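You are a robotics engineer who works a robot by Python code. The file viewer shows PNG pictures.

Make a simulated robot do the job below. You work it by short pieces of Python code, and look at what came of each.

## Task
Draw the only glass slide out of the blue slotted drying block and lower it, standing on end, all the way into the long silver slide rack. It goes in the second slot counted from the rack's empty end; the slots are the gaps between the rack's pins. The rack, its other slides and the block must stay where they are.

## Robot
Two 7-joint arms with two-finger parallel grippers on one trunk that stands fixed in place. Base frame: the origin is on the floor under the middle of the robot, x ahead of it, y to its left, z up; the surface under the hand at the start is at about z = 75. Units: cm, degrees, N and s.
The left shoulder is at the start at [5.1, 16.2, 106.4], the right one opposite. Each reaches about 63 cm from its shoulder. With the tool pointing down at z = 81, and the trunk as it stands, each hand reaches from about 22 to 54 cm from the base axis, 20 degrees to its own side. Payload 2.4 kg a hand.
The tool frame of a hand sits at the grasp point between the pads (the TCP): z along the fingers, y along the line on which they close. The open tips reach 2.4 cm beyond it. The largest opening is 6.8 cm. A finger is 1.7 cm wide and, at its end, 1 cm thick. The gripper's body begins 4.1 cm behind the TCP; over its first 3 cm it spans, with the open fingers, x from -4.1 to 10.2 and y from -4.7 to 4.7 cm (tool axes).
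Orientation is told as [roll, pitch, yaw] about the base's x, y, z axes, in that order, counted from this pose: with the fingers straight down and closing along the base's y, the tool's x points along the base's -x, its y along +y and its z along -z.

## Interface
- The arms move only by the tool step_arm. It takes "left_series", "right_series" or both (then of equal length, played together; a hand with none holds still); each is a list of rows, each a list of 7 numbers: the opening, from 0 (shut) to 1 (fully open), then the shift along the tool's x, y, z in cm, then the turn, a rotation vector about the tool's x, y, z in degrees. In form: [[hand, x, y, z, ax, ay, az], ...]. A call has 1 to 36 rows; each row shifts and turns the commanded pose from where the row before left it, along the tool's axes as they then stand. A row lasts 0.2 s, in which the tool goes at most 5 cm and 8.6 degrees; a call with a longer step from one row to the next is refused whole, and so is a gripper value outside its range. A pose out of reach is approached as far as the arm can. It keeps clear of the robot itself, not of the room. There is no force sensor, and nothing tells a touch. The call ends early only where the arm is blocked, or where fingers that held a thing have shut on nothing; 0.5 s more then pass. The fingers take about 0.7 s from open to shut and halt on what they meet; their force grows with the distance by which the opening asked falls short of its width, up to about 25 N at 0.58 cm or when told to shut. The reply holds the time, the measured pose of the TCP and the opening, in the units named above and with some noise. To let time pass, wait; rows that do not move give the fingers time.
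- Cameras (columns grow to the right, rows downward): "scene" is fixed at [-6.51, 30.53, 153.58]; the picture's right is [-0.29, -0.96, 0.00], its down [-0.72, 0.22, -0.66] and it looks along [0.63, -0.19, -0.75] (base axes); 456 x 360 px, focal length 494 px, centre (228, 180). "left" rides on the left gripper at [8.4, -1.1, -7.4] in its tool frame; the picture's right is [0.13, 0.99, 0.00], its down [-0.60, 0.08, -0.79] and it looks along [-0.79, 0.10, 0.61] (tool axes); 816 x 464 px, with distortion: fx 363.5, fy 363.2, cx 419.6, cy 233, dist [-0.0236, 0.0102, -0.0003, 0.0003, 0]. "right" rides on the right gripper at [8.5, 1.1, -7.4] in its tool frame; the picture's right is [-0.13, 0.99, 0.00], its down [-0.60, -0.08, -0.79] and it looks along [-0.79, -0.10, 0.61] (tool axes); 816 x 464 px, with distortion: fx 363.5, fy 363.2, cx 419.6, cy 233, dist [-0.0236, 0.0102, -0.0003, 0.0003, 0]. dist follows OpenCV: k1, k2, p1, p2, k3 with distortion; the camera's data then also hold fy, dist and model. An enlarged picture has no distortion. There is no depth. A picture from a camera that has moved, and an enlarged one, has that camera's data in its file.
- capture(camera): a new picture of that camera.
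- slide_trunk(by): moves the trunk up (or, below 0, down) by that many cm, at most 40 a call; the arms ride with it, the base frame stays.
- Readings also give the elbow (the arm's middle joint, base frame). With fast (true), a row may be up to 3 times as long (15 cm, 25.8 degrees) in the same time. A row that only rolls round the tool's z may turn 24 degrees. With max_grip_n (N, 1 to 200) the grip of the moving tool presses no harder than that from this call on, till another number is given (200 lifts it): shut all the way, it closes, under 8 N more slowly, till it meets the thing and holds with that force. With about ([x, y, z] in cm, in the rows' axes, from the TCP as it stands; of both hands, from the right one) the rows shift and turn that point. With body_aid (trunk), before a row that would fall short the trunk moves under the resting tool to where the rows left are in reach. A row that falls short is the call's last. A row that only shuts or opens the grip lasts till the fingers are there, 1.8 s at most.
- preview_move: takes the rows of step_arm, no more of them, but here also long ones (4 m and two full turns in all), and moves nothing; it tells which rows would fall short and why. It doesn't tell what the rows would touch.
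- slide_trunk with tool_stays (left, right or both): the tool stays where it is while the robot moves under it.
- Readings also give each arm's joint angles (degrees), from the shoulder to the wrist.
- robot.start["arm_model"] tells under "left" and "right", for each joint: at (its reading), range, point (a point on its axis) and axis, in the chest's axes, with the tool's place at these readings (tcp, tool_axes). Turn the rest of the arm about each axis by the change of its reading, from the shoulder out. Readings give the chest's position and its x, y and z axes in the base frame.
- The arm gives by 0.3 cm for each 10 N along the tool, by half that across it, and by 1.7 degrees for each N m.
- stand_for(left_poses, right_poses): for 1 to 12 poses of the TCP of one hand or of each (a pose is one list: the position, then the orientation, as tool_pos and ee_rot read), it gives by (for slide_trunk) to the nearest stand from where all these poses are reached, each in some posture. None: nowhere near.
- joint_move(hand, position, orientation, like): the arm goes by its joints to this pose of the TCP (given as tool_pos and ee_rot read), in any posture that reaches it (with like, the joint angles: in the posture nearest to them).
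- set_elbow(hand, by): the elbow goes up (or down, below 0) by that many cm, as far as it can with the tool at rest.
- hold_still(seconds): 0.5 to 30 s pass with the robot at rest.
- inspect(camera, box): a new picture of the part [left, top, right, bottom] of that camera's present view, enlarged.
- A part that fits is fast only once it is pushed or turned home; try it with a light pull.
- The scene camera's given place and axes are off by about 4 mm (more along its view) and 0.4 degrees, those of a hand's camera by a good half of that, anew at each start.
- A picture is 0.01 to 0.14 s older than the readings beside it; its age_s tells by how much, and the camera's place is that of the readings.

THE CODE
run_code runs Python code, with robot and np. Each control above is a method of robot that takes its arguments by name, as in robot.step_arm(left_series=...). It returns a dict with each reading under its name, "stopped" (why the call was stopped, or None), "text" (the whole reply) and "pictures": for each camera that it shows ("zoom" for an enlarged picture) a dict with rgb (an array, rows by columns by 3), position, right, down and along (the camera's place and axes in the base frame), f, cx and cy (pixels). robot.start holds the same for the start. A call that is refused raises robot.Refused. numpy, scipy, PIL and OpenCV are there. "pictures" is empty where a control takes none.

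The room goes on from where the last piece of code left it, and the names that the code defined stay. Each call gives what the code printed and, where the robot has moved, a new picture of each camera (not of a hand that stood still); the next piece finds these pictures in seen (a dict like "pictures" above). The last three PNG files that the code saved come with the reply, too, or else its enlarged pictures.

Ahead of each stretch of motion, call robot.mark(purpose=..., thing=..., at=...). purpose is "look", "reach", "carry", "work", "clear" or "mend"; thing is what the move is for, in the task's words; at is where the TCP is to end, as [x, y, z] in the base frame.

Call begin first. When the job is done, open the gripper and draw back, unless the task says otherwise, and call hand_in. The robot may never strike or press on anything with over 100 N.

Request:
begin()

```text
The code runs in /workdir/runs/start0.
t: 0.0
left_tool_pos: [29.85, 36.34, 102.01]
left_ee_rot: [0.0, 0.0, 0.0]
left_grip_width: 6.77
left_joint angles: [7.8, 108.7, 12.2, 99.9, 110.7, -98.4, 13.4]
left_elbow: [7.7, 38.61, 114.78]
right_tool_pos: [35.21, 0.96, 110.67]
right_ee_rot: [0.0, 0.0, -0.2]
right_grip_width: 6.82
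right_joint angles: [128.0, 10.2, -82.6, 73.9, -63.3, 109.1, -109.6]
right_elbow: [25.8, -17.93, 118.7]
trunk travel left (down, up): [-27.9, 57.1]
chest position: [3.59, 0.23, 106.59]
chest axes: [[0.9913, -0.0005, -0.1319], [0.0002, 1.0, -0.0022], [0.1319, 0.0022, 0.9913]]
at 0 s; pictures: scene, right, left
```

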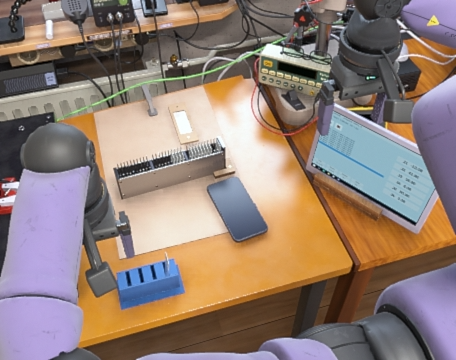

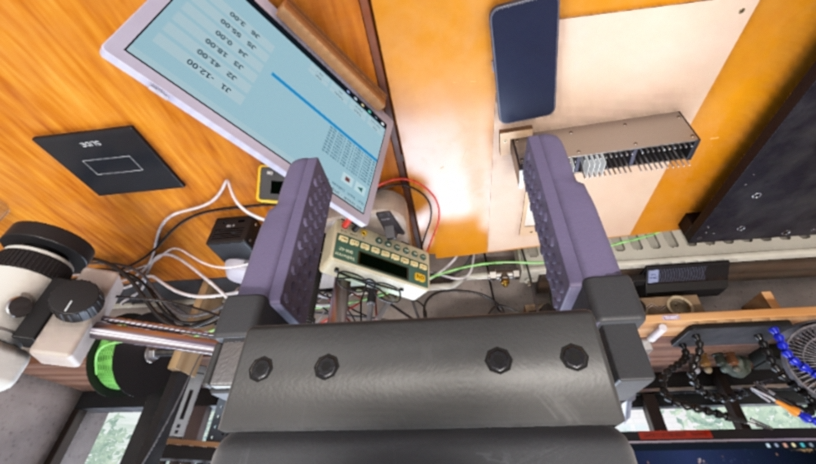

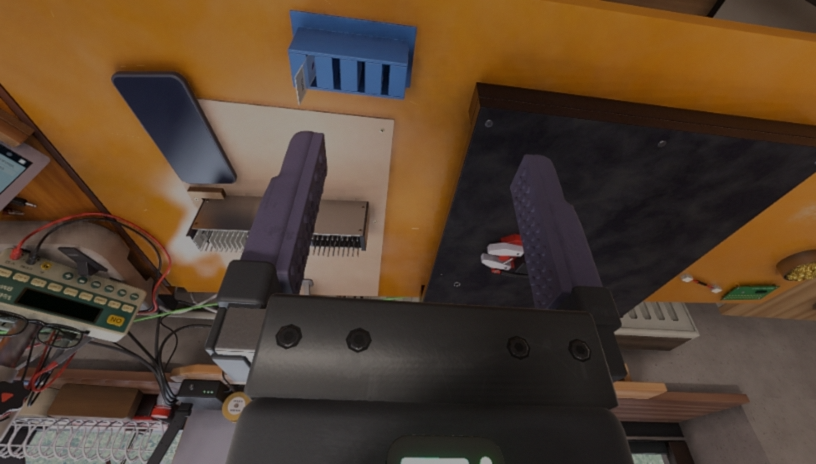

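```python
from PIL import Image
import cv2, json
print(robot.start.keys())
for k,v in robot.start['pictures'].items():
    print(k,{a:b for a,b in v.items() if a!='rgb'})
print(robot.start['arm_model'])
def save(p,name): Image.fromarray(p['rgb']).save(name)
Z={}
def zoom(cam,box,name):
    r=robot.inspect(camera=cam,box=box)
    p=r['pictures']['zoom']; Z[name]=p; save(p,name+'.png')
    print(name,p['rgb'].shape,{a:b for a,b in p.items() if a!='rgb'})
    return p
zoom('scene',[105,125,245,215],'s_rack')
zoom('scene',[110,240,200,315],'s_block')
zoom('left',[275,0,435,110],'l_block')
```

```text
dict_keys(['stopped', 'text', 't', 'left_tool_pos', 'left_ee_rot', 'left_grip_width', 'left_joint angles', 'left_elbow', 'right_tool_pos', 'right_ee_rot', 'right_grip_width', 'right_joint angles', 'right_elbow', 'trunk travel left (down, up)', 'chest position', 'chest axes', 'pictures', 'arm_model'])
scene {'position': array([ -6.51,  30.53, 153.58]), 'right': array([-0.2863, -0.9581,  0.    ]), 'down': array([-0.7223,  0.2158, -0.657 ]), 'along': array([ 0.6295, -0.1881, -0.7539]), 'f': 494.5, 'cx': 228.0, 'cy': 180.0, 'age_s': 0.044}
right {'position': array([ 26.82,   2.12, 118.09]), 'right': array([0.1309, 0.9914, 0.0011]), 'down': array([ 0.6027, -0.0804,  0.7939]), 'along': array([ 0.7872, -0.1032, -0.608 ]), 'f': 363.5, 'cx': 419.6, 'cy': 233.0, 'fy': 363.2, 'dist': array([-0.0236,  0.0102, -0.0003,  0.0003,  0.    ]), 'model': 'radial', 'age_s': 0.021}
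left {'position': array([ 21.38,  35.01, 109.46]), 'right': array([-0.1294,  0.9916, -0.0013]), 'down': array([0.6034, 0.0797, 0.7935]), 'along': array([ 0.787 ,  0.1019, -0.6086]), 'f': 363.5, 'cx': 419.6, 'cy': 233.0, 'fy': 363.2, 'dist': array([-0.0236,  0.0102, -0.0003,  0.0003,  0.    ]), 'model': 'radial', 'age_s': 0.042}
{'left': {'at': [7.8, 108.75, 12.16, 99.89, 110.74, -98.39, 13.36], 'range': [[-66.0, 170.0], [-23.0, 147.0], [-147.0, 147.0], [2.0, 144.0], [-164.0, 164.0], [-115.0, 115.0], [-172.0, 172.0]], 'point': [[1.51, 9.87, 0.01], [1.5, 15.99, 0.02], [1.18, 22.78, 2.32], [2.88, 38.44, 8.56], [9.78, 39.23, 11.48], [23.8, 35.78, 15.6], [24.55, 35.8, 10.15]], 'axis': [[0.0003, -1.0, -0.0022], [0.9901, 0.0, 0.1404], [0.0454, -0.9462, -0.3203], [0.3383, 0.3163, -0.8863], [-0.9338, 0.2297, -0.2745], [-0.229, -0.9728, -0.035], [-0.1358, -0.0037, 0.9907]], 'slides': [False, False, False, False, False, False, False], 'tcp': [26.06, 35.84, -0.85], 'tool_axes': [[-0.9907, 0.0006, -0.1358], [0.0001, 1.0, 0.0037], [0.1358, 0.0037, -0.9907]]}, 'right': {'at': [128.01, 10.18, -82.58, 73.95, -63.27, 109.13, -109.56], 'range': [[-66.0, 170.0], [-23.0, 147.0], [-147.0, 147.0], [2.0, 144.0], [-164.0, 164.0], [-115.0, 115.0], [-172.0, 172.0]], 'point': [[1.51, -10.35, -0.04], [1.51, -16.46, -0.05], [7.06, -17.74, 4.32], [20.15, -18.16, 15.08], [23.95, -13.04, 19.09], [27.99, 0.3, 24.68], [28.74, 0.33, 19.24]], 'axis': [[0.0003, -1.0, -0.0022], [0.6195, 0.0019, -0.785], [0.7727, -0.1779, 0.6093], [-0.6322, -0.129, 0.764], [0.2688, 0.8883, 0.3724], [-0.9334, 0.3356, -0.1269], [0.1365, 0.0051, -0.9906]], 'slides': [False, False, False, False, False, False, False], 'tcp': [30.25, 0.38, 8.24], 'tool_axes': [[-0.9906, 0.0009, -0.1365], [0.0002, 1.0, 0.0052], [0.1365, 0.0051, -0.9906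]]}}
s_rack (360, 456, 3) {'position': array([ -6.51,  30.53, 153.58]), 'right': array([-0.2863, -0.9581,  0.    ]), 'down': array([-0.7223,  0.2158, -0.657 ]), 'along': array([ 0.6295, -0.1881, -0.7539]), 'f': 1610.8, 'cx': 400.6, 'cy': 212.6, 'age_s': 0.044}
s_block (360, 456, 3) {'position': array([ -6.51,  30.53, 153.58]), 'right': array([-0.2863, -0.9581,  0.    ]), 'down': array([-0.7223,  0.2158, -0.657 ]), 'along': array([ 0.6295, -0.1881, -0.7539]), 'f': 2373.8, 'cx': 578.4, 'cy': -288.0, 'age_s': 0.044}
l_block (459, 816, 3) {'position': array([ 21.38,  35.01, 109.46]), 'right': array([-0.1294,  0.9916, -0.0013]), 'down': array([0.6034, 0.0797, 0.7935]), 'along': array([ 0.787 ,  0.1019, -0.6086]), 'f': 1487.8, 'cx': 675.3, 'cy': 963.9, 'age_s': 0.042}
at 0 s; pictures: s_rack.png, s_block.png, l_block.png
```

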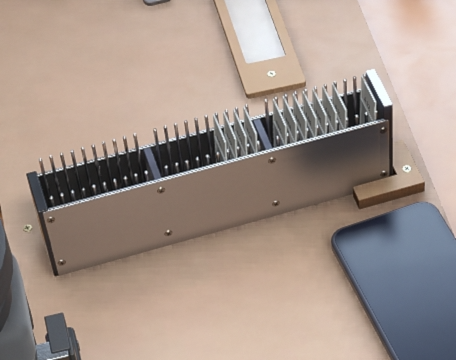

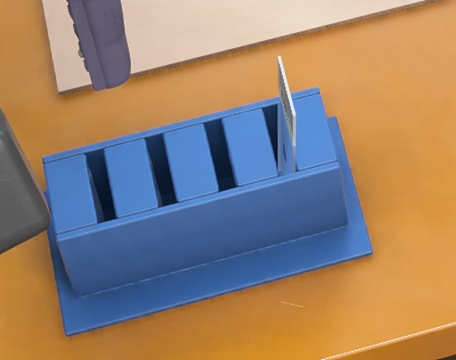

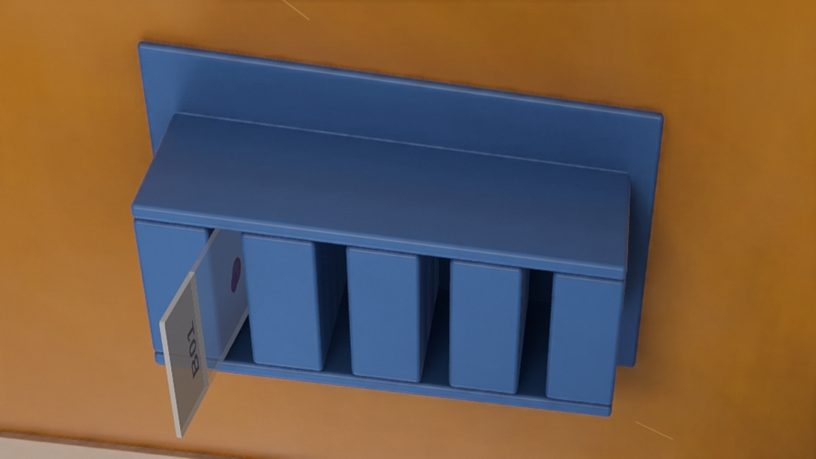

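```python
zoom('scene',[108,148,168,203],'s_rackL')
zoom('left',[295,190,385,270],'l_rack')
zoom('right',[590,100,720,190],'r_rack')
```

```text
s_rackL (360, 456, 3) {'position': array([ -6.51,  30.53, 153.58]), 'right': array([-0.2863, -0.9581,  0.    ]), 'down': array([-0.7223,  0.2158, -0.657 ]), 'along': array([ 0.6295, -0.1881, -0.7539]), 'f': 3237.0, 'cx': 817.1, 'cy': 209.5, 'age_s': 0.044}
l_rack (459, 816, 3) {'position': array([ 21.38,  35.01, 109.46]), 'right': array([-0.1294,  0.9916, -0.0013]), 'down': array([0.6034, 0.0797, 0.7935]), 'along': array([ 0.787 ,  0.1019, -0.6086]), 'f': 2076.4, 'cx': 863.8, 'cy': 246.6, 'age_s': 0.042}
r_rack (459, 816, 3) {'position': array([ 26.82,   2.12, 118.09]), 'right': array([0.1309, 0.9914, 0.0011]), 'down': array([ 0.6027, -0.0804,  0.7939]), 'along': array([ 0.7872, -0.1032, -0.608 ]), 'f': 1824.9, 'cx': -784.9, 'cy': 675.7, 'age_s': 0.021}
at 0 s; pictures: s_rackL.png, l_rack.png, r_rack.png
```

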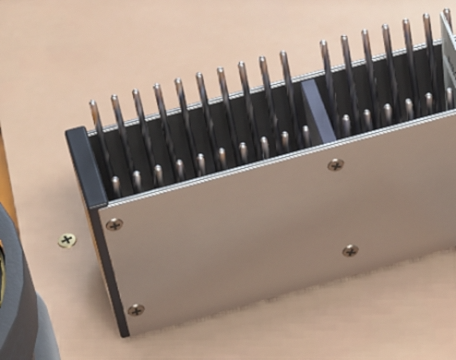

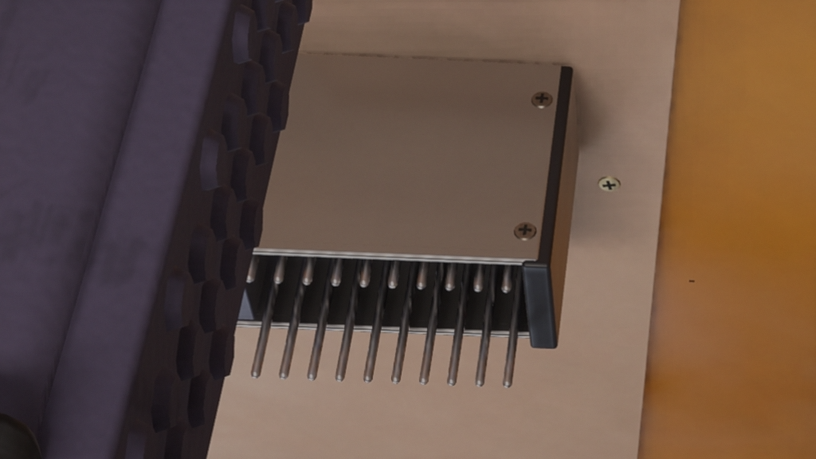

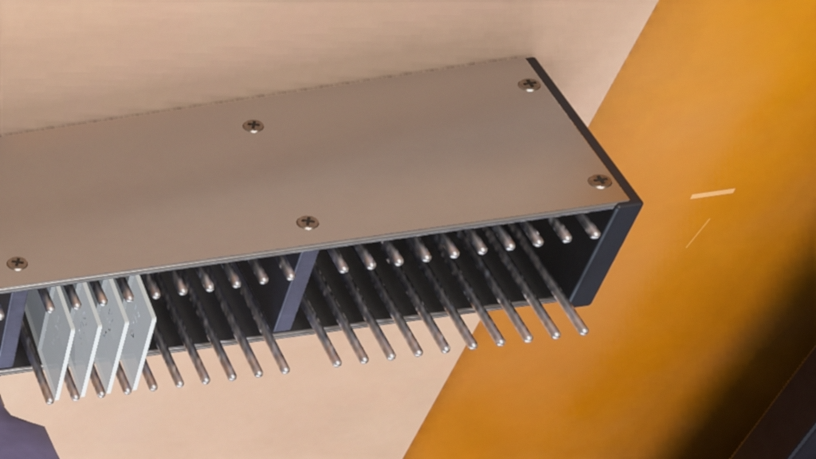

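```python
def ray(p,uv):
    u,v=uv
    if 'dist' in p and p.get('dist') is not None and np.any(p['dist']):
        K=np.array([[p['f'],0,p['cx']],[0,p.get('fy',p['f']),p['cy']],[0,0,1]])
        x,y=cv2.undistortPoints(np.array([[[u,v]]],float),K,np.array(p['dist']))[0,0]
    else:
        x=(u-p['cx'])/p['f']; y=(v-p['cy'])/p.get('fy',p['f'])
    d=np.array(p['along'])+x*np.array(p['right'])+y*np.array(p['down'])
    return np.array(p['position'],float),d/np.linalg.norm(d)
def tri(*obs):
    A=np.zeros((3,3));b=np.zeros(3);R=[]
    for p,uv in obs:
        o,d=ray(p,uv);M=np.eye(3)-np.outer(d,d);A+=M;b+=M@o;R.append((o,M))
    X=np.linalg.solve(A,b)
    return X,[round(float(np.linalg.norm(M@(X-o))),3) for o,M in R]
def onz(p,uv,z):
    o,d=ray(p,uv);return o+d*(z-o[2])/d[2]
def proj(p,X):
    X=np.array(X,float)-p['position']
    x=X@p['right']/(X@p['along']);y=X@p['down']/(X@p['along'])
    if 'dist' in p and p.get('dist') is not None:
        k1,k2,p1,p2,k3=p['dist'];r2=x*x+y*y;s=1+k1*r2+k2*r2*r2
        x,y=x*s+2*p1*x*y+p2*(r2+2*x*x),y*s+p1*(r2+2*y*y)+2*p2*x*y
    return np.array([p['cx']+p['f']*x,p['cy']+p.get('fy',p['f'])*y])
np.set_printoptions(precision=3,suppress=True)
S,L,R_=Z['s_rackL'],Z['l_rack'],Z['r_rack']
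pts={'far1':[(93,103),(507,383),(584,332)],'far2':[(115,97),(480,383),(556,336)],'far3':[(136,92),(452,382),(528,340)],'far10':[(283,54),(255,375),(337,363)],
'near1':[(115,180),(506,289),(595,235)],'near2':[(137,174),(478,288),(567,239)],'near10':[(306,128),(250,279),(343,270)],
'screwtop':[(114,225),(525,231),(599,181)],'screwbot':[(136,311),(542,100),(529,85)]}
for k,v in pts.items():
    print(k,tri((S,v[0]),(L,v[1]),(R_,v[2])),tri((L,v[1]),(R_,v[2])))
print('table screw',tri((S,(67,240)),(L,(609,184))))
S,L=Z['s_block'],Z['l_block']
for k,a,b in [('slide top far',(280,57),(180,436)),('slide top near',(295,114),(162,322)),('block top near right',(339,162),(133,207)),('block top near left',(57,236),(626,270)),('block top far left',(43,158),(611,414)),('base near right',(372,253),(139,43)),('base near left',(66,334),(662,114))]:
    print(k,tri((S,a),(L,b)))
zoom('scene',[175,130,235,185],'s_rackR')
zoom('right',[560,135,640,190],'r_rack2')
zoom('left',[280,45,335,108],'l_slide')
```

```text
far1 (array([62.285, 32.218, 83.084]), [0.237, 0.432, 0.201]) (array([62.026, 32.078, 83.174]), [0.304, 0.304])
far2 (array([62.339, 31.579, 83.09 ]), [0.222, 0.411, 0.194]) (array([62.102, 31.46 , 83.164]), [0.292, 0.292])
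far3 (array([62.386, 30.942, 83.083]), [0.218, 0.409, 0.198]) (array([62.155, 30.823, 83.158]), [0.293, 0.293])
far10 (array([62.644, 26.461, 83.082]), [0.241, 0.383, 0.146]) (array([62.411, 26.361, 83.142]), [0.254, 0.254])
near1 (array([60.146, 32.076, 81.922]), [0.23, 0.398, 0.174]) (array([59.917, 31.941, 82.009]), [0.274, 0.274])
near2 (array([60.178, 31.435, 81.935]), [0.222, 0.391, 0.174]) (array([59.961, 31.317, 82.007]), [0.272, 0.272])
near10 (array([60.552, 26.324, 81.903]), [0.238, 0.378, 0.143]) (array([60.348, 26.246, 81.94 ]), [0.253, 0.253])
screwtop (array([59.465, 32.39 , 80.747]), [0.238, 0.396, 0.164]) (array([59.235, 32.247, 80.842]), [0.267, 0.267])
screwbot (array([59.416, 32.383, 76.806]), [0.216, 0.373, 0.166]) (array([59.219, 32.253, 76.902]), [0.259, 0.259])
table screw (array([65.422, 34.027, 74.089]), [0.277, 0.277])
slide top far (array([39.538, 27.522, 83.511]), [0.16, 0.16])
slide top near (array([37.01 , 27.546, 83.747]), [0.15, 0.15])
block top near right (array([36.612, 26.379, 80.598]), [0.178, 0.178])
block top near left (array([33.749, 35.799, 85.696]), [0.019, 0.019])
block top far left (array([35.714, 35.738, 87.   ]), [0.126, 0.126])
base near right (array([35.281, 25.804, 76.375]), [0.054, 0.054])
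base near left (array([34.386, 36.531, 78.22 ]), [0.13, 0.13])
s_rackR (360, 456, 3) {'position': array([ -6.51,  30.53, 153.58]), 'right': array([-0.286, -0.958,  0.   ]), 'down': array([-0.722,  0.216, -0.657]), 'along': array([ 0.629, -0.188, -0.754]), 'f': 3237.0, 'cx': 378.5, 'cy': 327.3, 'age_s': 0.044}
r_rack2 (459, 816, 3) {'position': array([ 26.82,   2.12, 118.09]), 'right': array([0.131, 0.991, 0.001]), 'down': array([ 0.603, -0.08 ,  0.794]), 'along': array([ 0.787, -0.103, -0.608]), 'f': 3000.2, 'cx': -1089.9, 'cy': 815.4, 'age_s': 0.021}
l_slide (459, 816, 3) {'position': array([ 21.38,  35.01, 109.46]), 'right': array([-0.129,  0.992, -0.001]), 'down': array([0.603, 0.08 , 0.793]), 'along': array([ 0.787,  0.102, -0.609]), 'f': 2603.6, 'cx': 1216.6, 'cy': 1358.3, 'age_s': 0.042}
at 0 s; pictures: s_rackR.png, r_rack2.png, l_slide.png
```

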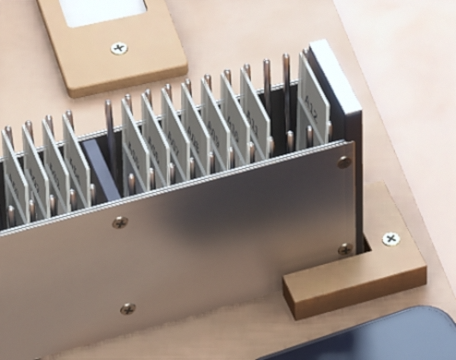

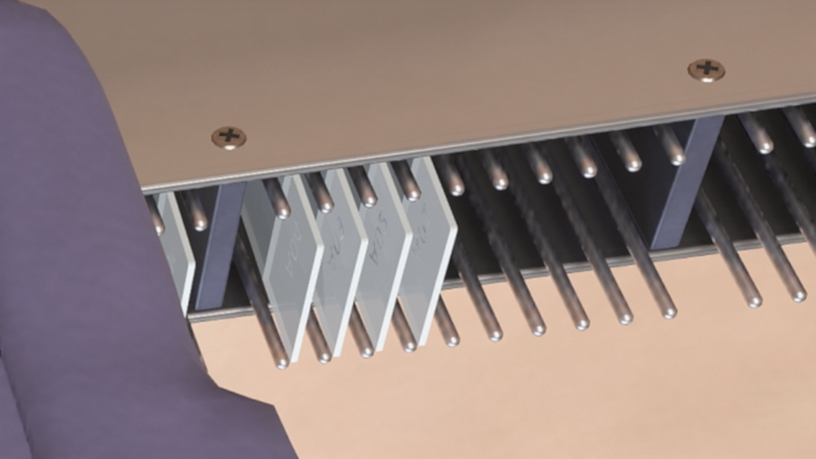

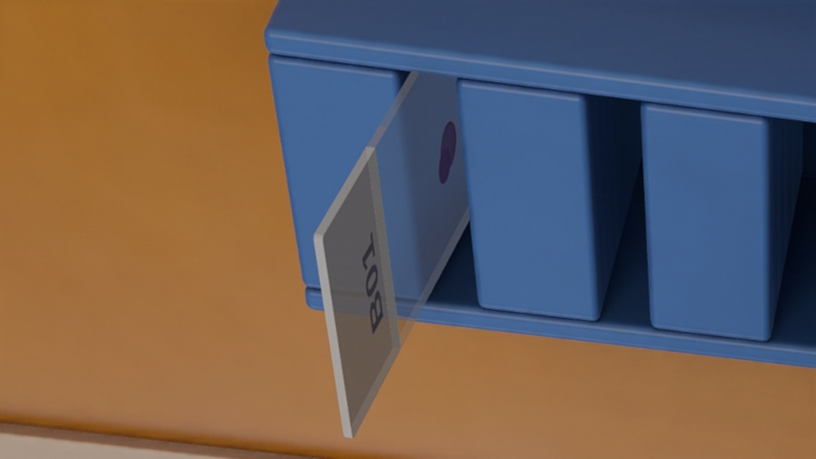

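```python
L=Z['l_block'];S=Z['s_block']
for z in (75.0,75.3):
    a,b=onz(L,(139,43),z),onz(L,(662,114),z);print('base',a,b,np.degrees(np.arctan2(-(b-a)[0],(b-a)[1])),np.linalg.norm(b-a))
    a,b=onz(S,(372,253),z),onz(S,(66,334),z);print('base S',a,b,np.degrees(np.arctan2(-(b-a)[0],(b-a)[1])),np.linalg.norm(b-a))
for z in (82.5,83,83.5):
    a,b=onz(Z['l_slide'],(319,236),z),onz(Z['l_slide'],(348,436),z);print('slide top',a,b,np.linalg.norm(b-a),np.degrees(np.arctan2((b-a)[1],(b-a)[0])))
for pitch in (0,-10,-20,-30,-40):
    r=robot.stand_for(left_poses=[[37.5,27.3,84.5,0,pitch,0],[37.5,27.3,93,0,pitch,0],[60.5,31.2,93,0,pitch,3.6],[60.5,31.2,84.3,0,pitch,3.6]])
    print(pitch,r['text'])
```

```text
base [35.805 25.453 75.   ] [35.771 36.552 75.   ] 0.17297246852781645 11.098714739974282
base S [36.081 25.694 75.   ] [36.09  36.916 75.   ] -0.04697227035111337 11.222004797238299
base [35.679 25.536 75.3  ] [35.646 36.538 75.3  ] 0.17297246852780288 11.002092150827675
base S [35.919 25.712 75.3  ] [35.928 36.892 75.3  ] -0.04697227035112671 11.179161816337665
slide top [37.596 27.227 82.5  ] [40.068 27.214 82.5  ] 2.4728196393141624 -0.29893101895033336
slide top [37.295 27.371 83.   ] [39.722 27.359 83.   ] 2.4269587409589364 -0.2989310189504146
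slide top [36.994 27.516 83.5  ] [39.375 27.503 83.5  ] 2.3810978426037024 -0.2989310189504143
0 by: None
-10 by: None
-20 by: None
-30 by: None
-40 by: None
at 0 s; pictures: scene
```

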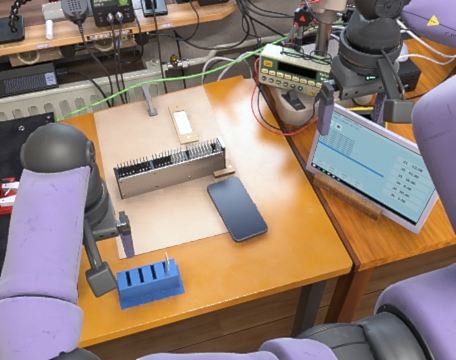

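```python
for pitch in (0,-10,-20,-30,-40,-50,-60):
    out=[]
    for P in ([38,27.3,84.5,0,pitch,0],[38,27.3,91,0,pitch,0],[60.5,31.2,92,0,pitch,3.6],[60.5,31.2,84.3,0,pitch,3.6]):
        r=robot.stand_for(left_poses=[P]); out.append(r.get('by'))
    print(pitch,out)
print(r)
```

```text
0 [0.0, 0.0, None, None]
-10 [0.0, 0.0, None, None]
-20 [0.0, 0.0, None, None]
-30 [0.0, 0.0, None, None]
-40 [0.0, 0.0, None, None]
-50 [0.0, 0.0, -10.0, -20.0]
-60 [0.0, 0.0, -10.0, -20.0]
{'stopped': None, 'text': 'by: -20.0', 'by': -20.0, 'pictures': {}}
at 0 s; pictures: scene
```

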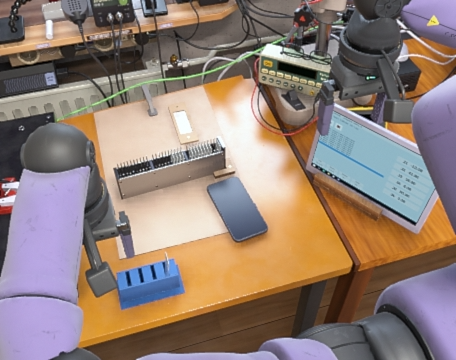

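```python
for pitch in (-42,-44,-46,-48,-50,-52,-55,-60,-65,-70):
    out=[]
    Ps=([36.8,27.3,84,0,pitch,0],[36.8,27.3,91,0,pitch,0],[59.4,31.1,92.3,0,pitch,3.6],[59.4,31.1,84.0,0,pitch,3.6])
    for P in Ps:
        r=robot.stand_for(left_poses=[P]); out.append(r.get('by'))
    print(pitch,out,robot.stand_for(left_poses=list(Ps))['by'])
zoom('left',[480,140,640,320],'l_fingR')
zoom('left',[220,120,360,300],'l_fingL')
zoom('scene',[300,60,420,150],'s_rhand')
```

```text
-42 [0.0, 0.0, None, -20.0] None
-44 [0.0, 0.0, None, -20.0] None
-46 [0.0, 0.0, -10.0, -20.0] -10.0
-48 [0.0, 0.0, -10.0, -20.0] -10.0
-50 [0.0, 0.0, -10.0, -20.0] -10.0
-52 [0.0, 0.0, -10.0, -20.0] -10.0
-55 [0.0, 0.0, -10.0, -20.0] -20.0
-60 [0.0, 0.0, -10.0, -20.0] -10.0
-65 [0.0, 0.0, -10.0, -20.0] None
-70 [0.0, 0.0, -10.0, -20.0] None
l_fingR (459, 816, 3) {'position': array([ 21.38,  35.01, 109.46]), 'right': array([-0.129,  0.992, -0.001]), 'down': array([0.603, 0.08 , 0.793]), 'along': array([ 0.787,  0.102, -0.609]), 'f': 918.8, 'cx': 50.7, 'cy': 236.9, 'age_s': 0.042}
l_fingL (459, 816, 3) {'position': array([ 21.38,  35.01, 109.46]), 'right': array([-0.129,  0.992, -0.001]), 'down': array([0.603, 0.08 , 0.793]), 'along': array([ 0.787,  0.102, -0.609]), 'f': 918.8, 'cx': 737.6, 'cy': 288.0, 'age_s': 0.042}
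s_rhand (360, 456, 3) {'position': array([ -6.51,  30.53, 153.58]), 'right': array([-0.286, -0.958,  0.   ]), 'down': array([-0.722,  0.216, -0.657]), 'along': array([ 0.629, -0.188, -0.754]), 'f': 1879.3, 'cx': -273.6, 'cy': 465.0, 'age_s': 0.044}
at 0 s; pictures: scene, l_fingR.png, l_fingL.png, s_rhand.png
```

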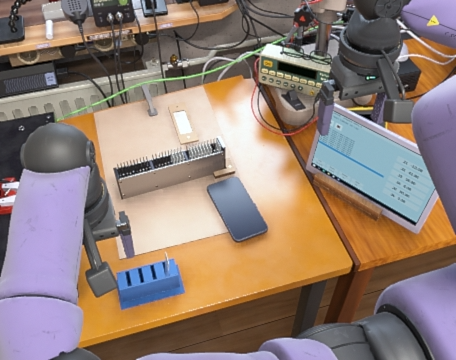

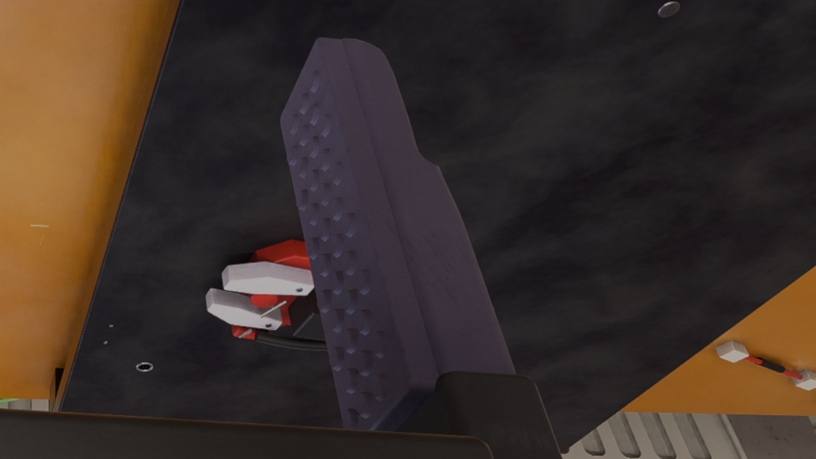

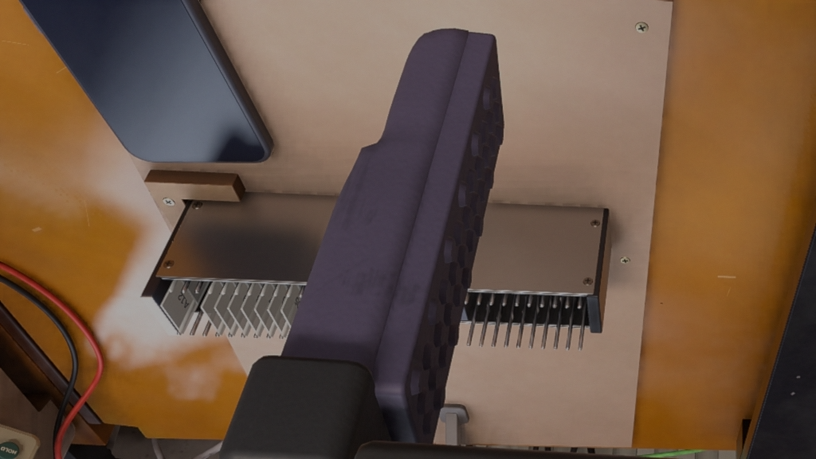

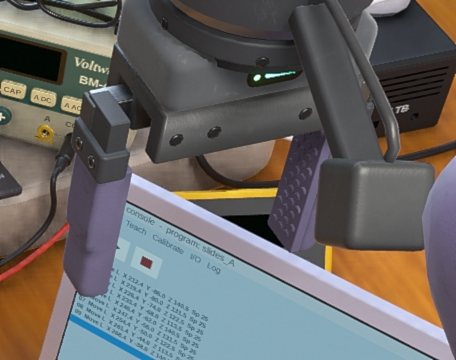

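```python
from scipy.spatial.transform import Rotation as Rot
R0=np.diag([-1.,1,-1])
def Rm(rpy): return Rot.from_euler('xyz',rpy,degrees=True).as_matrix()@R0
def onplane(p,uv,P0,n):
    o,d=ray(p,uv);return o+d*((np.array(P0)-o)@n)/(d@n)
T0=np.array(robot.start['left_tool_pos'])
for uv in [(319,38),(280,120),(343,428),(410,390)]:
    print('fingR',R0.T@(onplane(Z['l_fingR'],uv,T0+[0,3.39,0],np.array([0,1,0]))-T0))
for uv in [(495,35),(505,138),(405,392)]:
    print('fingL',R0.T@(onplane(Z['l_fingL'],uv,T0+[0,-3.39,0],np.array([0,1,0]))-T0))
P0=robot.start['pictures']
print('cam in tool',R0.T@(P0['left']['position']-T0))
print('tablet top left',tri((P0['scene'],(329,104)),(P0['right'],(366,226))))
print('tablet bottom left',tri((P0['scene'],(305,168)),(P0['right'],(393,118))))
print('black corner',tri((P0['scene'],(53,113)),(P0['left'],(425,300))), onz(P0['left'],(478,84),75),onz(P0['left'],(478,107),78))
S,L,R_=Z['s_rackL'],Z['l_rack'],Z['r_rack']
for k,v in {'endwall top near outer':[(89,208),(549,263),(642,203)],'endwall top far outer':[(65,131),(557,346),(590,303)],'endwall top far inner':[(85,127),(531,347),(571,305)],'bottom near outer':[(121,337),(572,67),(534,57)]}.items():
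    print(k,tri((S,v[0]),(L,v[1]),(R_,v[2])))
zoom('left',[335,228,375,260],'l_rack_z')
zoom('right',[660,130,710,172],'r_rack_z')
```

```text
fingR [0.667 3.39  2.398]
fingR [-0.963  3.39   2.427]
fingR [-1.008  3.39  -2.621]
fingR [ 0.616  3.39  -2.975]
fingL [ 1.051 -3.39   1.915]
fingL [-0.693 -3.39   1.924]
fingL [ 0.977 -3.39  -3.145]
cam in tool [ 8.47 -1.33 -7.45]
tablet top left (array([55.098, -7.137, 94.692]), [0.071, 0.071])
tablet bottom left (array([55.005, -4.837, 77.535]), [0.476, 0.476])
black corner (array([97.056, 45.92 , 70.466]), [0.176, 0.176]) [40.448 43.443 75.   ] [41.156 43.326 78.   ]
endwall top near outer (array([59.521, 32.999, 81.61 ]), [0.24, 0.428, 0.193])
endwall top far outer (array([62.813, 33.234, 81.584]), [0.254, 0.427, 0.178])
endwall top far inner (array([62.644, 32.631, 81.766]), [0.244, 0.411, 0.172])
bottom near outer (array([59.466, 33.004, 75.647]), [0.25, 0.392, 0.148])
l_rack_z (459, 816, 3) {'position': array([ 21.38,  35.01, 109.46]), 'right': array([-0.129,  0.992, -0.001]), 'down': array([0.603, 0.08 , 0.793]), 'along': array([ 0.787,  0.102, -0.609]), 'f': 5193.7, 'cx': 1331.9, 'cy': 71.8, 'age_s': 0.042}
r_rack_z (459, 816, 3) {'position': array([ 26.82,   2.12, 118.09]), 'right': array([0.131, 0.991, 0.001]), 'down': array([ 0.603, -0.08 ,  0.794]), 'along': array([ 0.787, -0.103, -0.608]), 'f': 3908.0, 'cx': -2473.7, 'cy': 1119.9, 'age_s': 0.021}
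at 0 s; pictures: l_rack_z.png, r_rack_z.png
```

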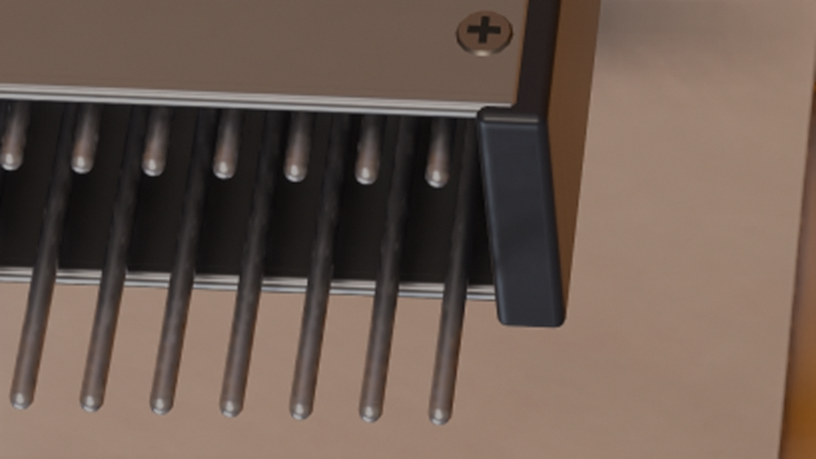

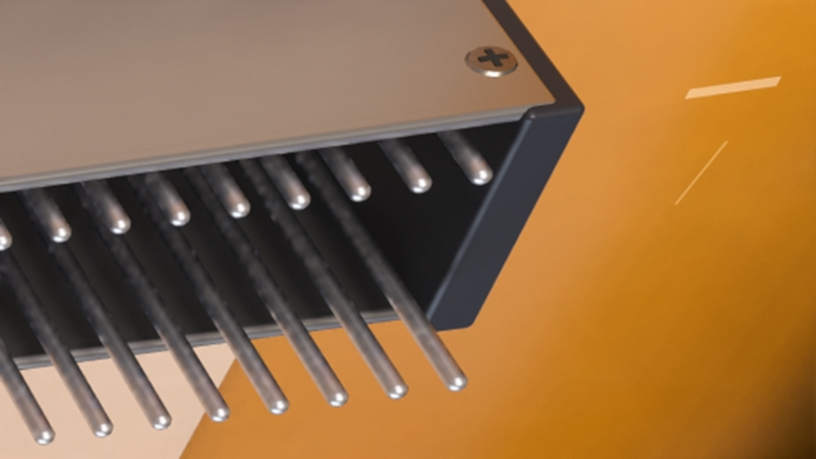

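```python
from scipy.optimize import least_squares
AM=robot.start['arm_model']
def fk(hand,q,cp,ca):
    m=AM[hand];T=np.eye(4);pts=[]
    for i in range(7):
        p=np.array(m['point'][i]);a=np.array(m['axis'][i]);a=a/np.linalg.norm(a)
        pts.append(T[:3,:3]@p+T[:3,3])
        Ri=Rot.from_rotvec(a*np.radians(q[i]-m['at'][i])).as_matrix()
        Ti=np.eye(4);Ti[:3,:3]=Ri;Ti[:3,3]=p-Ri@p;T=T@Ti
    C=np.array(ca).T
    tcp=C@(T[:3,:3]@np.array(m['tcp'])+T[:3,3])+cp
    Rt=C@T[:3,:3]@np.array(m['tool_axes']).T
    return tcp,Rt,[C@p+cp for p in pts]
cp=np.array(robot.start['chest position']);ca=robot.start['chest axes']
print(fk('left',robot.start['left_joint angles'],cp,ca))
def ik(hand,P,rpy,q0,cp,ca):
    rg=np.array(AM[hand]['range']);Rt=Rm(rpy)
    def f(q):
        t,R,_=fk(hand,q,cp,ca)
        return np.r_[t-P,np.degrees(Rot.from_matrix(R@Rt.T).as_rotvec())*0.3,(q-q0)*0.002]
    s=least_squares(f,q0,bounds=(rg[:,0],rg[:,1]));return s.x,np.linalg.norm(s.fun[:6])
for dz in (0,-10,-15,-20):
    q=np.array(robot.start['left_joint angles'])
    for P,y in (([30,27.3,88],0),([36.8,27.3,84],0),([36.8,27.3,91],0),([50,30,92.3],3.6),([59.4,31.1,92.3],3.6),([59.4,31.1,84.0],3.6)):
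        q,e=ik('left',np.array(P),[0,-48,y],q,cp+[0,0,dz],ca)
        print(dz,P,q.round(0),round(e,2),fk('left',q,cp+[0,0,dz],ca)[2][3].round(1))
for z in (84,88,92):
  for x in (56,58,59,60,61,62,63,64):
    print(z,x,robot.stand_for(left_poses=[[x,31.1,z,0,-48,3.6]])['by'],end=' | ')
  print()
```

```text
(array([ 29.324,  36.055, 102.229]), array([[-1.   ,  0.   ,  0.005],
       [ 0.   ,  1.   ,  0.001],
       [-0.005,  0.001, -1.   ]]), [array([  5.09 ,  10.099, 106.379]), array([  5.083,  16.219, 106.377]), array([  5.07 ,  23.017, 108.678]), array([  7.581,  38.694, 114.593]), array([ 14.806,  39.486, 116.58 ]), array([ 29.244,  36.034, 118.834]), array([ 29.272,  36.041, 113.332])])
0 [30, 27.3, 88] [ 33. 108. -61. 144.  10. -36.  91.] 0.86 [  4.   39.7 111.5]
0 [36.8, 27.3, 84] [ 38.  86. -60. 128.  19. -43.  74.] 0.0 [  8.3  39.9 103.6]
0 [36.8, 27.3, 91] [ 45.  93. -52. 134.  40. -49.  63.] 0.0 [  6.9  40.2 106.7]
0 [50, 30, 92.3] [ 66.  63. -54.  94.  51. -57.  36.] 0.0 [ 16.8  36.5 100.9]
0 [59.4, 31.1, 92.3] [ 80.  37. -55.  46.  57. -50.   8.] 0.0 [ 24.9  29.  101.8]
0 [59.4, 31.1, 84.0] [ 73.  30. -54.  31.  60. -36.  -1.] 0.0 [25.5 26.5 98.9]
-10 [30, 27.3, 88] [ -6.  60.  44. 144.  68. -90.  29.] 1.72 [ 4.5 37.8 85.7]
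-10 [36.8, 27.3, 84] [  7.  58.  14. 135.  48. -81.  31.] 0.0 [ 7.6 36.9 84.3]
-10 [36.8, 27.3, 91] [ 27.  67.   9. 133.  61. -90.  36.] 0.0 [10.5 38.4 88.8]
-10 [50, 30, 92.3] [ 64.  45. -18.  92.  43. -88.  16.] 0.0 [21.1 32.6 89. ]
-10 [59.4, 31.1, 92.3] [ 88.  28. -26.  42.  37. -69.  -3.] 0.0 [26.8 26.6 95.1]
-10 [59.4, 31.1, 84.0] [ 74.  30. -25.  47.  37. -60.  -1.] 0.0 [25.6 27.1 90.2]
-15 [30, 27.3, 88] [  8.  67.  42. 144.  76. -98.  37.] 0.6 [ 7.1 39.  83.8]
-15 [36.8, 27.3, 84] [ 19.  67.  12. 135.  58. -85.  36.] 0.0 [ 9.3 38.5 83.2]
-15 [36.8, 27.3, 91] [ 50.  67.  -1. 128.  68. -99.  36.] 0.0 [13.4 38.2 86.2]
-15 [50, 30, 92.3] [ 77.  46. -24.  87.  47. -93.  16.] 0.0 [22.3 32.6 87.7]
-15 [59.4, 31.1, 92.3] [101.  26. -32.  28.  40. -70.  -6.] 0.01 [27.1 25.3 95.1]
-15 [59.4, 31.1, 84.0] [ 83.  31. -30.  45.  41. -65.   0.] 0.0 [26.2 27.4 88.2]
-20 [30, 27.3, 88] [ 20.  79.  38. 139.  85. -98.  42.] 0.0 [ 7.8 40.  83.7]
-20 [36.8, 27.3, 84] [  4.  92.  26. 131.  74. -70.  45.] 0.0 [ 7.6 40.1 88.4]
-20 [36.8, 27.3, 91] [  6. 105.  34. 121.  90. -71.  41.] 0.0 [ 7.4 39.  93.8]
-20 [50, 30, 92.3] [-28. 130.  44.  78. 102. -53.  26.] 0.0 [16.3 33.3 99.1]
-20 [59.4, 31.1, 92.3] [-61. 147.  90.  32.  87. -61.   3.] 1.38 [25.1 27.  94.3]
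-20 [59.4, 31.1, 84.0] [-66. 144.  75.  39.  97. -50.   7.] 0.0 [25.2 28.3 91.7]
84 56 -20.0 | 84 58 -20.0 | 84 59 -20.0 | 84 60 -20.0 | 84 61 -20.0 | 84 62 -20.0 | 84 63 None | 84 64 None | 
88 56 -10.0 | 88 58 -10.0 | 88 59 -10.0 | 88 60 -10.0 | 88 61 -20.0 | 88 62 None | 88 63 None | 88 64 None | 
92 56 -10.0 | 92 58 -10.0 | 92 59 -10.0 | 92 60 -10.0 | 92 61 None | 92 62 None | 92 63 None | 92 64 None |
at 0 s; pictures: scene
```

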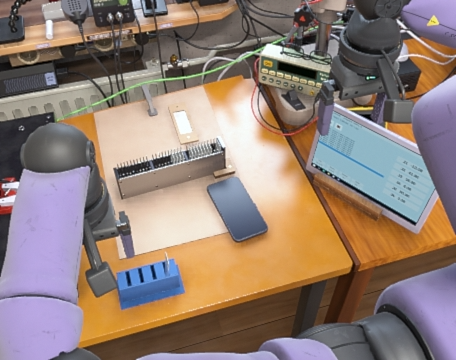

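```python
def rows_between(Pa,Ra,Pb,Rb,g,n=None,step=3.0,astep=7.0,g0=None):
    Pa=np.array(Pa,float);Pb=np.array(Pb,float)
    rv=Rot.from_matrix(Ra.T@Rb).as_rotvec()
    if n is None: n=int(max(1,np.ceil(np.linalg.norm(Pb-Pa)/step),np.ceil(np.degrees(np.linalg.norm(rv))/astep)))
    rows=[];R=Ra.copy()
    for i in range(n):
        d=R.T@((Pb-Pa)/n)
        gi=g if g0 is None else g0+(g-g0)*(i+1)/n
        rows.append([float(gi)]+[float(x) for x in d]+[float(x) for x in np.degrees(rv/n)])
        R=R@Rot.from_rotvec(rv/n).as_matrix()
    return rows
for pitch in (-40,-45,-48,-52):
    W=[(T0,[0,0,0]),([34,27.3,88],[0,pitch,0]),([36.8,27.3,84],[0,pitch,0]),([36.8,27.3,91],[0,pitch,0]),([55,31.1,92.3],[0,pitch,3.6]),([59.4,31.1,92.3],[0,pitch,3.6]),([59.4,31.1,88],[0,pitch,3.6]),([59.4,31.1,84],[0,pitch,3.6])]
    rows=[]
    for a,b in zip(W[:-1],W[1:]): rows+=rows_between(a[0],Rm(a[1]),b[0],Rm(b[1]),1,n=1)
    r=robot.preview_move(left_series=rows);print(pitch,r)
```

```text
-40 {'stopped': None, 'text': 'every row is in reach', 'every row is in reach': '', 'pictures': {}}
-45 {'stopped': None, 'text': 'every row is in reach', 'every row is in reach': '', 'pictures': {}}
-48 {'stopped': None, 'text': 'every row is in reach', 'every row is in reach': '', 'pictures': {}}
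-52 {'stopped': None, 'text': 'every row is in reach', 'every row is in reach': '', 'pictures': {}}
at 0 s; pictures: scene
```

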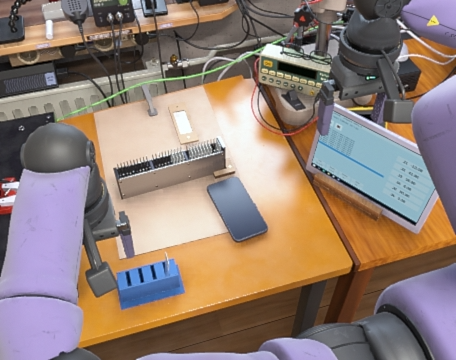

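```python
for pitch in (-25,-30,-35,-40,-45,-50):
    last=None
    for x in (57,58,59,60,61,62,63):
        W=[(T0,[0,0,0]),([34,27.3,88],[0,pitch,0]),([36.8,27.3,84],[0,pitch,0]),([36.8,27.3,91],[0,pitch,0]),([55,31.1,92.3],[0,pitch,3.6]),([x,31.1,92.3],[0,pitch,3.6]),([x,31.1,88],[0,pitch,3.6]),([x,31.1,84],[0,pitch,3.6])]
        rows=[]
        for a,b in zip(W[:-1],W[1:]): rows+=rows_between(a[0],Rm(a[1]),b[0],Rm(b[1]),1,n=1)
        r=robot.preview_move(left_series=rows)
        if 'every row' not in r['text']:
            print(pitch,x,r['text']);break
```

```text
-25 57 left hand would fall short: row 5, 6, 7 (row 5: joint 1, 2 at its end (1 is at the shoulder); short by 2.0 cm and 0.0 degrees; the last pose is in reach with the trunk moved by -5.0 cm; with body_aid the robot looks for a place from which the rows are in reach)
-30 58 left hand would fall short: row 5, 6, 7 (row 5: the arm is stretched; short by 0.4 cm and 0.0 degrees; the last pose is in reach with the trunk moved by -5.0 cm; with body_aid the robot looks for a place from which the rows are in reach)
-35 59 left hand would fall short: row 7 (row 7: the arm is stretched; short by 4.0 cm and 0.0 degrees; the last pose is in reach with the trunk moved by -5.0 cm; with body_aid the robot looks for a place from which the rows are in reach)
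-40 60 left hand would fall short: row 7 (row 7: the arm is stretched; short by 3.0 cm and 0.0 degrees; the last pose is in reach with the trunk moved by -5.0 cm; with body_aid the robot looks for a place from which the rows are in reach)
-45 61 left hand would fall short: row 6, 7 (row 6: the arm is stretched; short by 1.0 cm and 0.0 degrees; the last pose is in reach with the trunk moved by -5.0 cm; with body_aid the robot looks for a place from which the rows are in reach)
-50 61 left hand would fall short: row 7 (row 7: the arm is stretched; short by 1.2 cm and 0.0 degrees; the last pose is in reach with the trunk moved by -15.0 cm; with body_aid the robot looks for a place from which the rows are in reach)
at 0 s; pictures: scene
```

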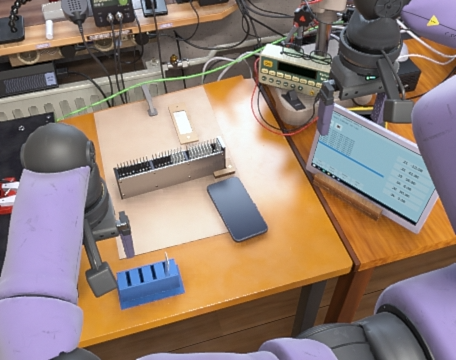

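```python
def zoom(cam,box,name,show=True):
    r=robot.inspect(camera=cam,box=box)
    p=r['pictures']['zoom']; Z[name]=p; p['cam']=cam
    p['rd']={k:v for k,v in r.items() if k not in('pictures','text')}
    if show: save(p,name+'.png')
    return p
p=zoom('left',[500,145,570,200],'l0_tipR');print(p['rd'])
zoom('left',[280,120,350,175],'l0_tipL')
zoom('left',[175,175,265,260],'l0_rackR')
for i in range(4):
    r=robot.capture(camera='left');print({k:v for k,v in r.items() if k not in('pictures',)},{a:b for a,b in r['pictures']['left'].items() if a in('position','right','down','along')})
```

```text
{'stopped': None, '8.28 times; it has an f, cx and cy of its own': ''}
{'stopped': None, 'text': 'taken', 'taken': ''} {'position': array([ 21.38,  35.01, 109.46]), 'right': array([-0.129,  0.992, -0.001]), 'down': array([0.603, 0.08 , 0.793]), 'along': array([ 0.787,  0.102, -0.609])}
{'stopped': None, 'text': 'taken', 'taken': ''} {'position': array([ 21.38,  35.01, 109.46]), 'right': array([-0.129,  0.992, -0.001]), 'down': array([0.603, 0.08 , 0.793]), 'along': array([ 0.787,  0.102, -0.609])}
{'stopped': None, 'text': 'taken', 'taken': ''} {'position': array([ 21.38,  35.01, 109.46]), 'right': array([-0.129,  0.992, -0.001]), 'down': array([0.603, 0.08 , 0.793]), 'along': array([ 0.787,  0.102, -0.609])}
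{'stopped': None, 'text': 'taken', 'taken': ''} {'position': array([ 21.38,  35.01, 109.46]), 'right': array([-0.129,  0.992, -0.001]), 'down': array([0.603, 0.08 , 0.793]), 'along': array([ 0.787,  0.102, -0.609])}
at 0 s; pictures: l0_tipR.png, l0_tipL.png, l0_rackR.png
```

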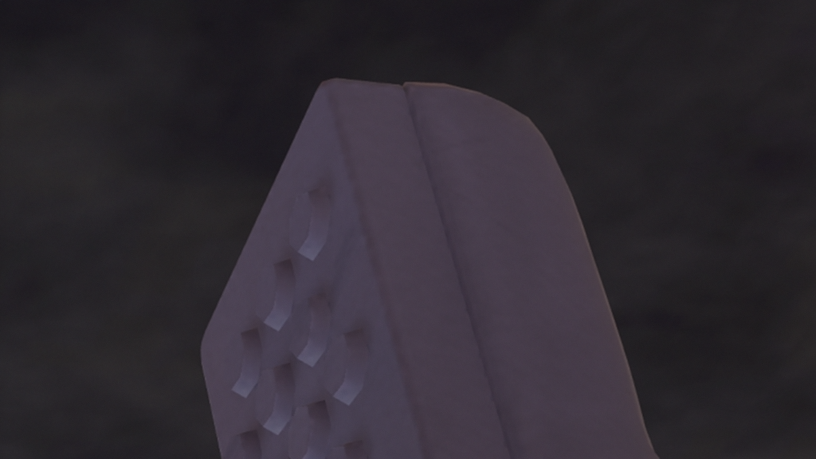

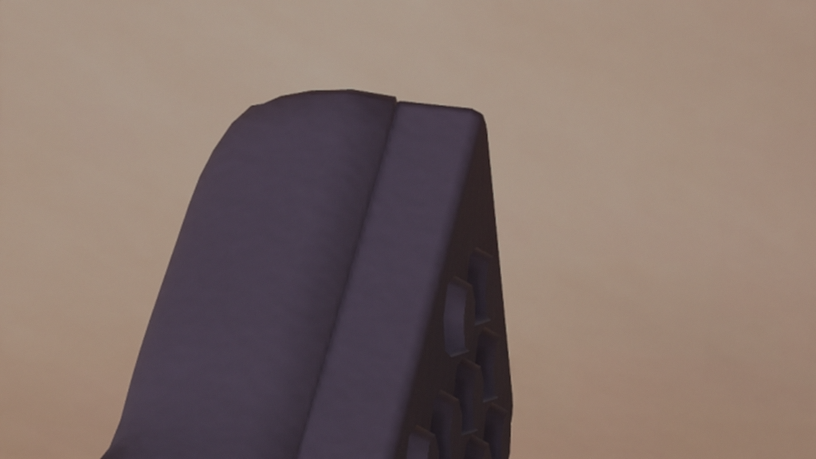

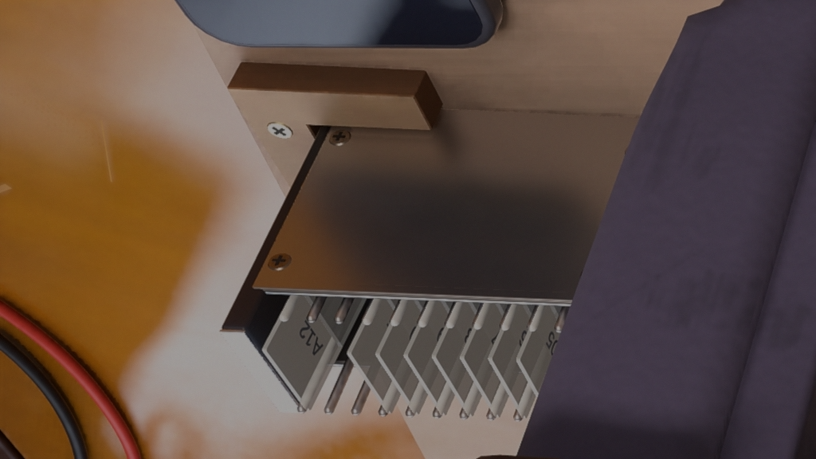

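```python
robot.mark(purpose='reach',thing='glass slide in the blue drying block',at=[36.8,27.4,84.1])
r=robot.slide_trunk(by=-7);print(r['text']);RD={0:robot.start,1:r}
for c in ('scene','left','right'):
    p=robot.capture(camera=c)['pictures'][c];Z[c+'1']=p;print(c,{a:b for a,b in p.items() if a in('position','right','down','along')})
```

```text
t: 1.4
left_tool_pos: [29.83, 36.34, 95.02]
left_ee_rot: [-0.1, 0.0, 0.0]
left_grip_width: 6.77
left_joint angles: [17.9, 105.3, 9.1, 102.7, 108.8, -102.4, 15.0]
left_elbow: [8.23, 39.3, 106.25]
right_tool_pos: [35.18, 0.79, 103.66]
right_ee_rot: [0.0, 0.0, -0.2]
right_grip_width: 6.82
right_joint angles: [125.0, 9.8, -71.6, 78.0, -68.8, 115.4, -103.0]
right_elbow: [28.16, -17.84, 110.0]
trunk travel left (down, up): [-20.9, 64.1]
chest position: [4.86, 0.38, 99.64]
chest axes: [[0.9832, -0.0004, -0.1823], [0.0, 1.0, -0.0022], [0.1823, 0.0022, 0.9832]]
scene {'position': array([ -6.51,  30.53, 153.58]), 'right': array([-0.286, -0.958,  0.   ]), 'down': array([-0.722,  0.216, -0.657]), 'along': array([ 0.629, -0.188, -0.754])}
left {'position': array([ 21.36,  35.06, 102.64]), 'right': array([-0.13 ,  0.992, -0.001]), 'down': array([0.605, 0.08 , 0.792]), 'along': array([ 0.785,  0.102, -0.611])}
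right {'position': array([ 26.61,   2.13, 111.09]), 'right': array([0.128, 0.992, 0.   ]), 'down': array([ 0.602, -0.078,  0.795]), 'along': array([ 0.788, -0.102, -0.607])}
at 1 s; pictures: scene, right, left
```

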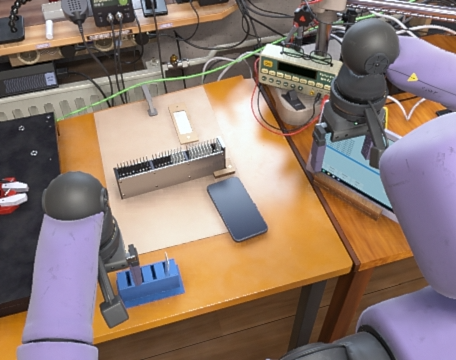

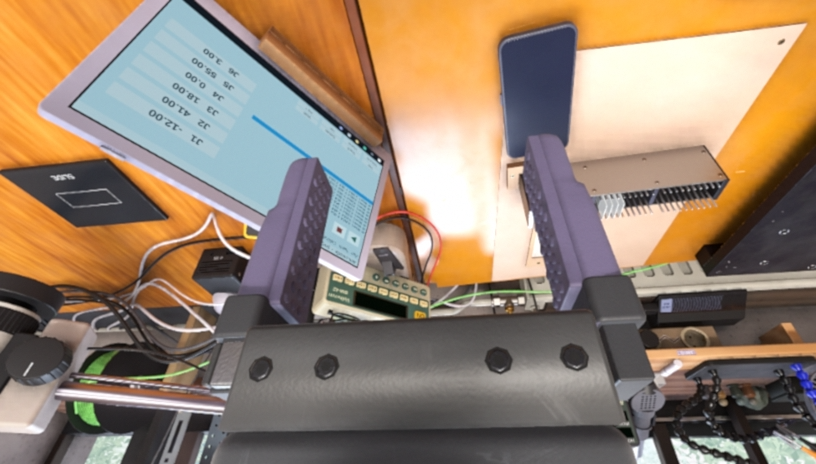

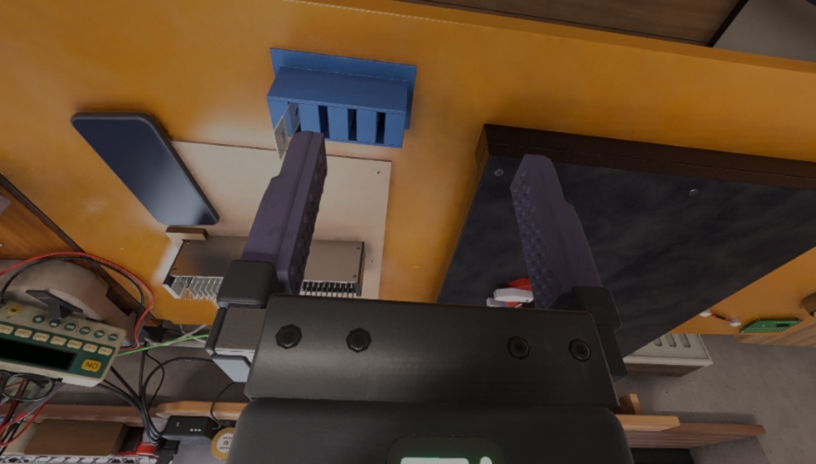

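```python
zoom('left',[255,40,430,165],'l1_block')
zoom('left',[305,232,385,302],'l1_rack')
zoom('right',[620,138,745,222],'r1_rack')
zoom('left',[258,88,320,165],'l1_slide',show=False)
zoom('right',[680,170,740,216],'r1_rack_z',show=False)
zoom('right',[590,180,650,226],'r1_slides',show=False)
zoom('left',[155,215,245,305],'l1_rackR',show=False)
T1=np.array(RD[1]['left_tool_pos'])
for pitch in (-30,-35,-40,-45):
    for x in (57,58,59,60,61,62,63,64,65):
        W=[(T1,[0,0,0]),([34,27.3,87.5],[0,pitch,0]),([36.8,27.3,84],[0,pitch,0]),([36.8,27.3,91],[0,pitch,0]),([55,31.1,92.3],[0,pitch,3.6]),([x,31.1,92.3],[0,pitch,3.6]),([x,31.1,88],[0,pitch,3.6]),([x,31.1,84],[0,pitch,3.6])]
        rows=[]
        for a,b in zip(W[:-1],W[1:]): rows+=rows_between(a[0],Rm(a[1]),b[0],Rm(b[1]),1,n=1)
        r=robot.preview_move(left_series=rows)
        if 'every row' not in r['text']:
            print(pitch,x,r['text']);break
```

```text
-30 59 left hand would fall short: row 5 (row 5: the arm is stretched; short by 0.6 cm and 0.0 degrees; another posture of the arm reaches the last pose; with body_aid the robot looks for a place from which the rows are in reach)
-35 60 left hand would fall short: row 5 (row 5: the arm is stretched; short by 0.3 cm and 0.0 degrees; another posture of the arm reaches the last pose; with body_aid the robot looks for a place from which the rows are in reach)
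-40 62 left hand would fall short: row 5, 6, 7 (row 5: the arm is stretched; short by 0.9 cm and 0.0 degrees; the last pose is in reach with the trunk moved by -5.0 cm; with body_aid the robot looks for a place from which the rows are in reach)
-45 63 left hand would fall short: row 5, 6, 7 (row 5: the arm is stretched; short by 0.8 cm and 0.0 degrees; the last pose is in reach with the trunk moved by -5.0 cm; with body_aid the robot looks for a place from which the rows are in reach)
at 1 s; pictures: scene, l1_block.png, l1_rack.png, r1_rack.png
```

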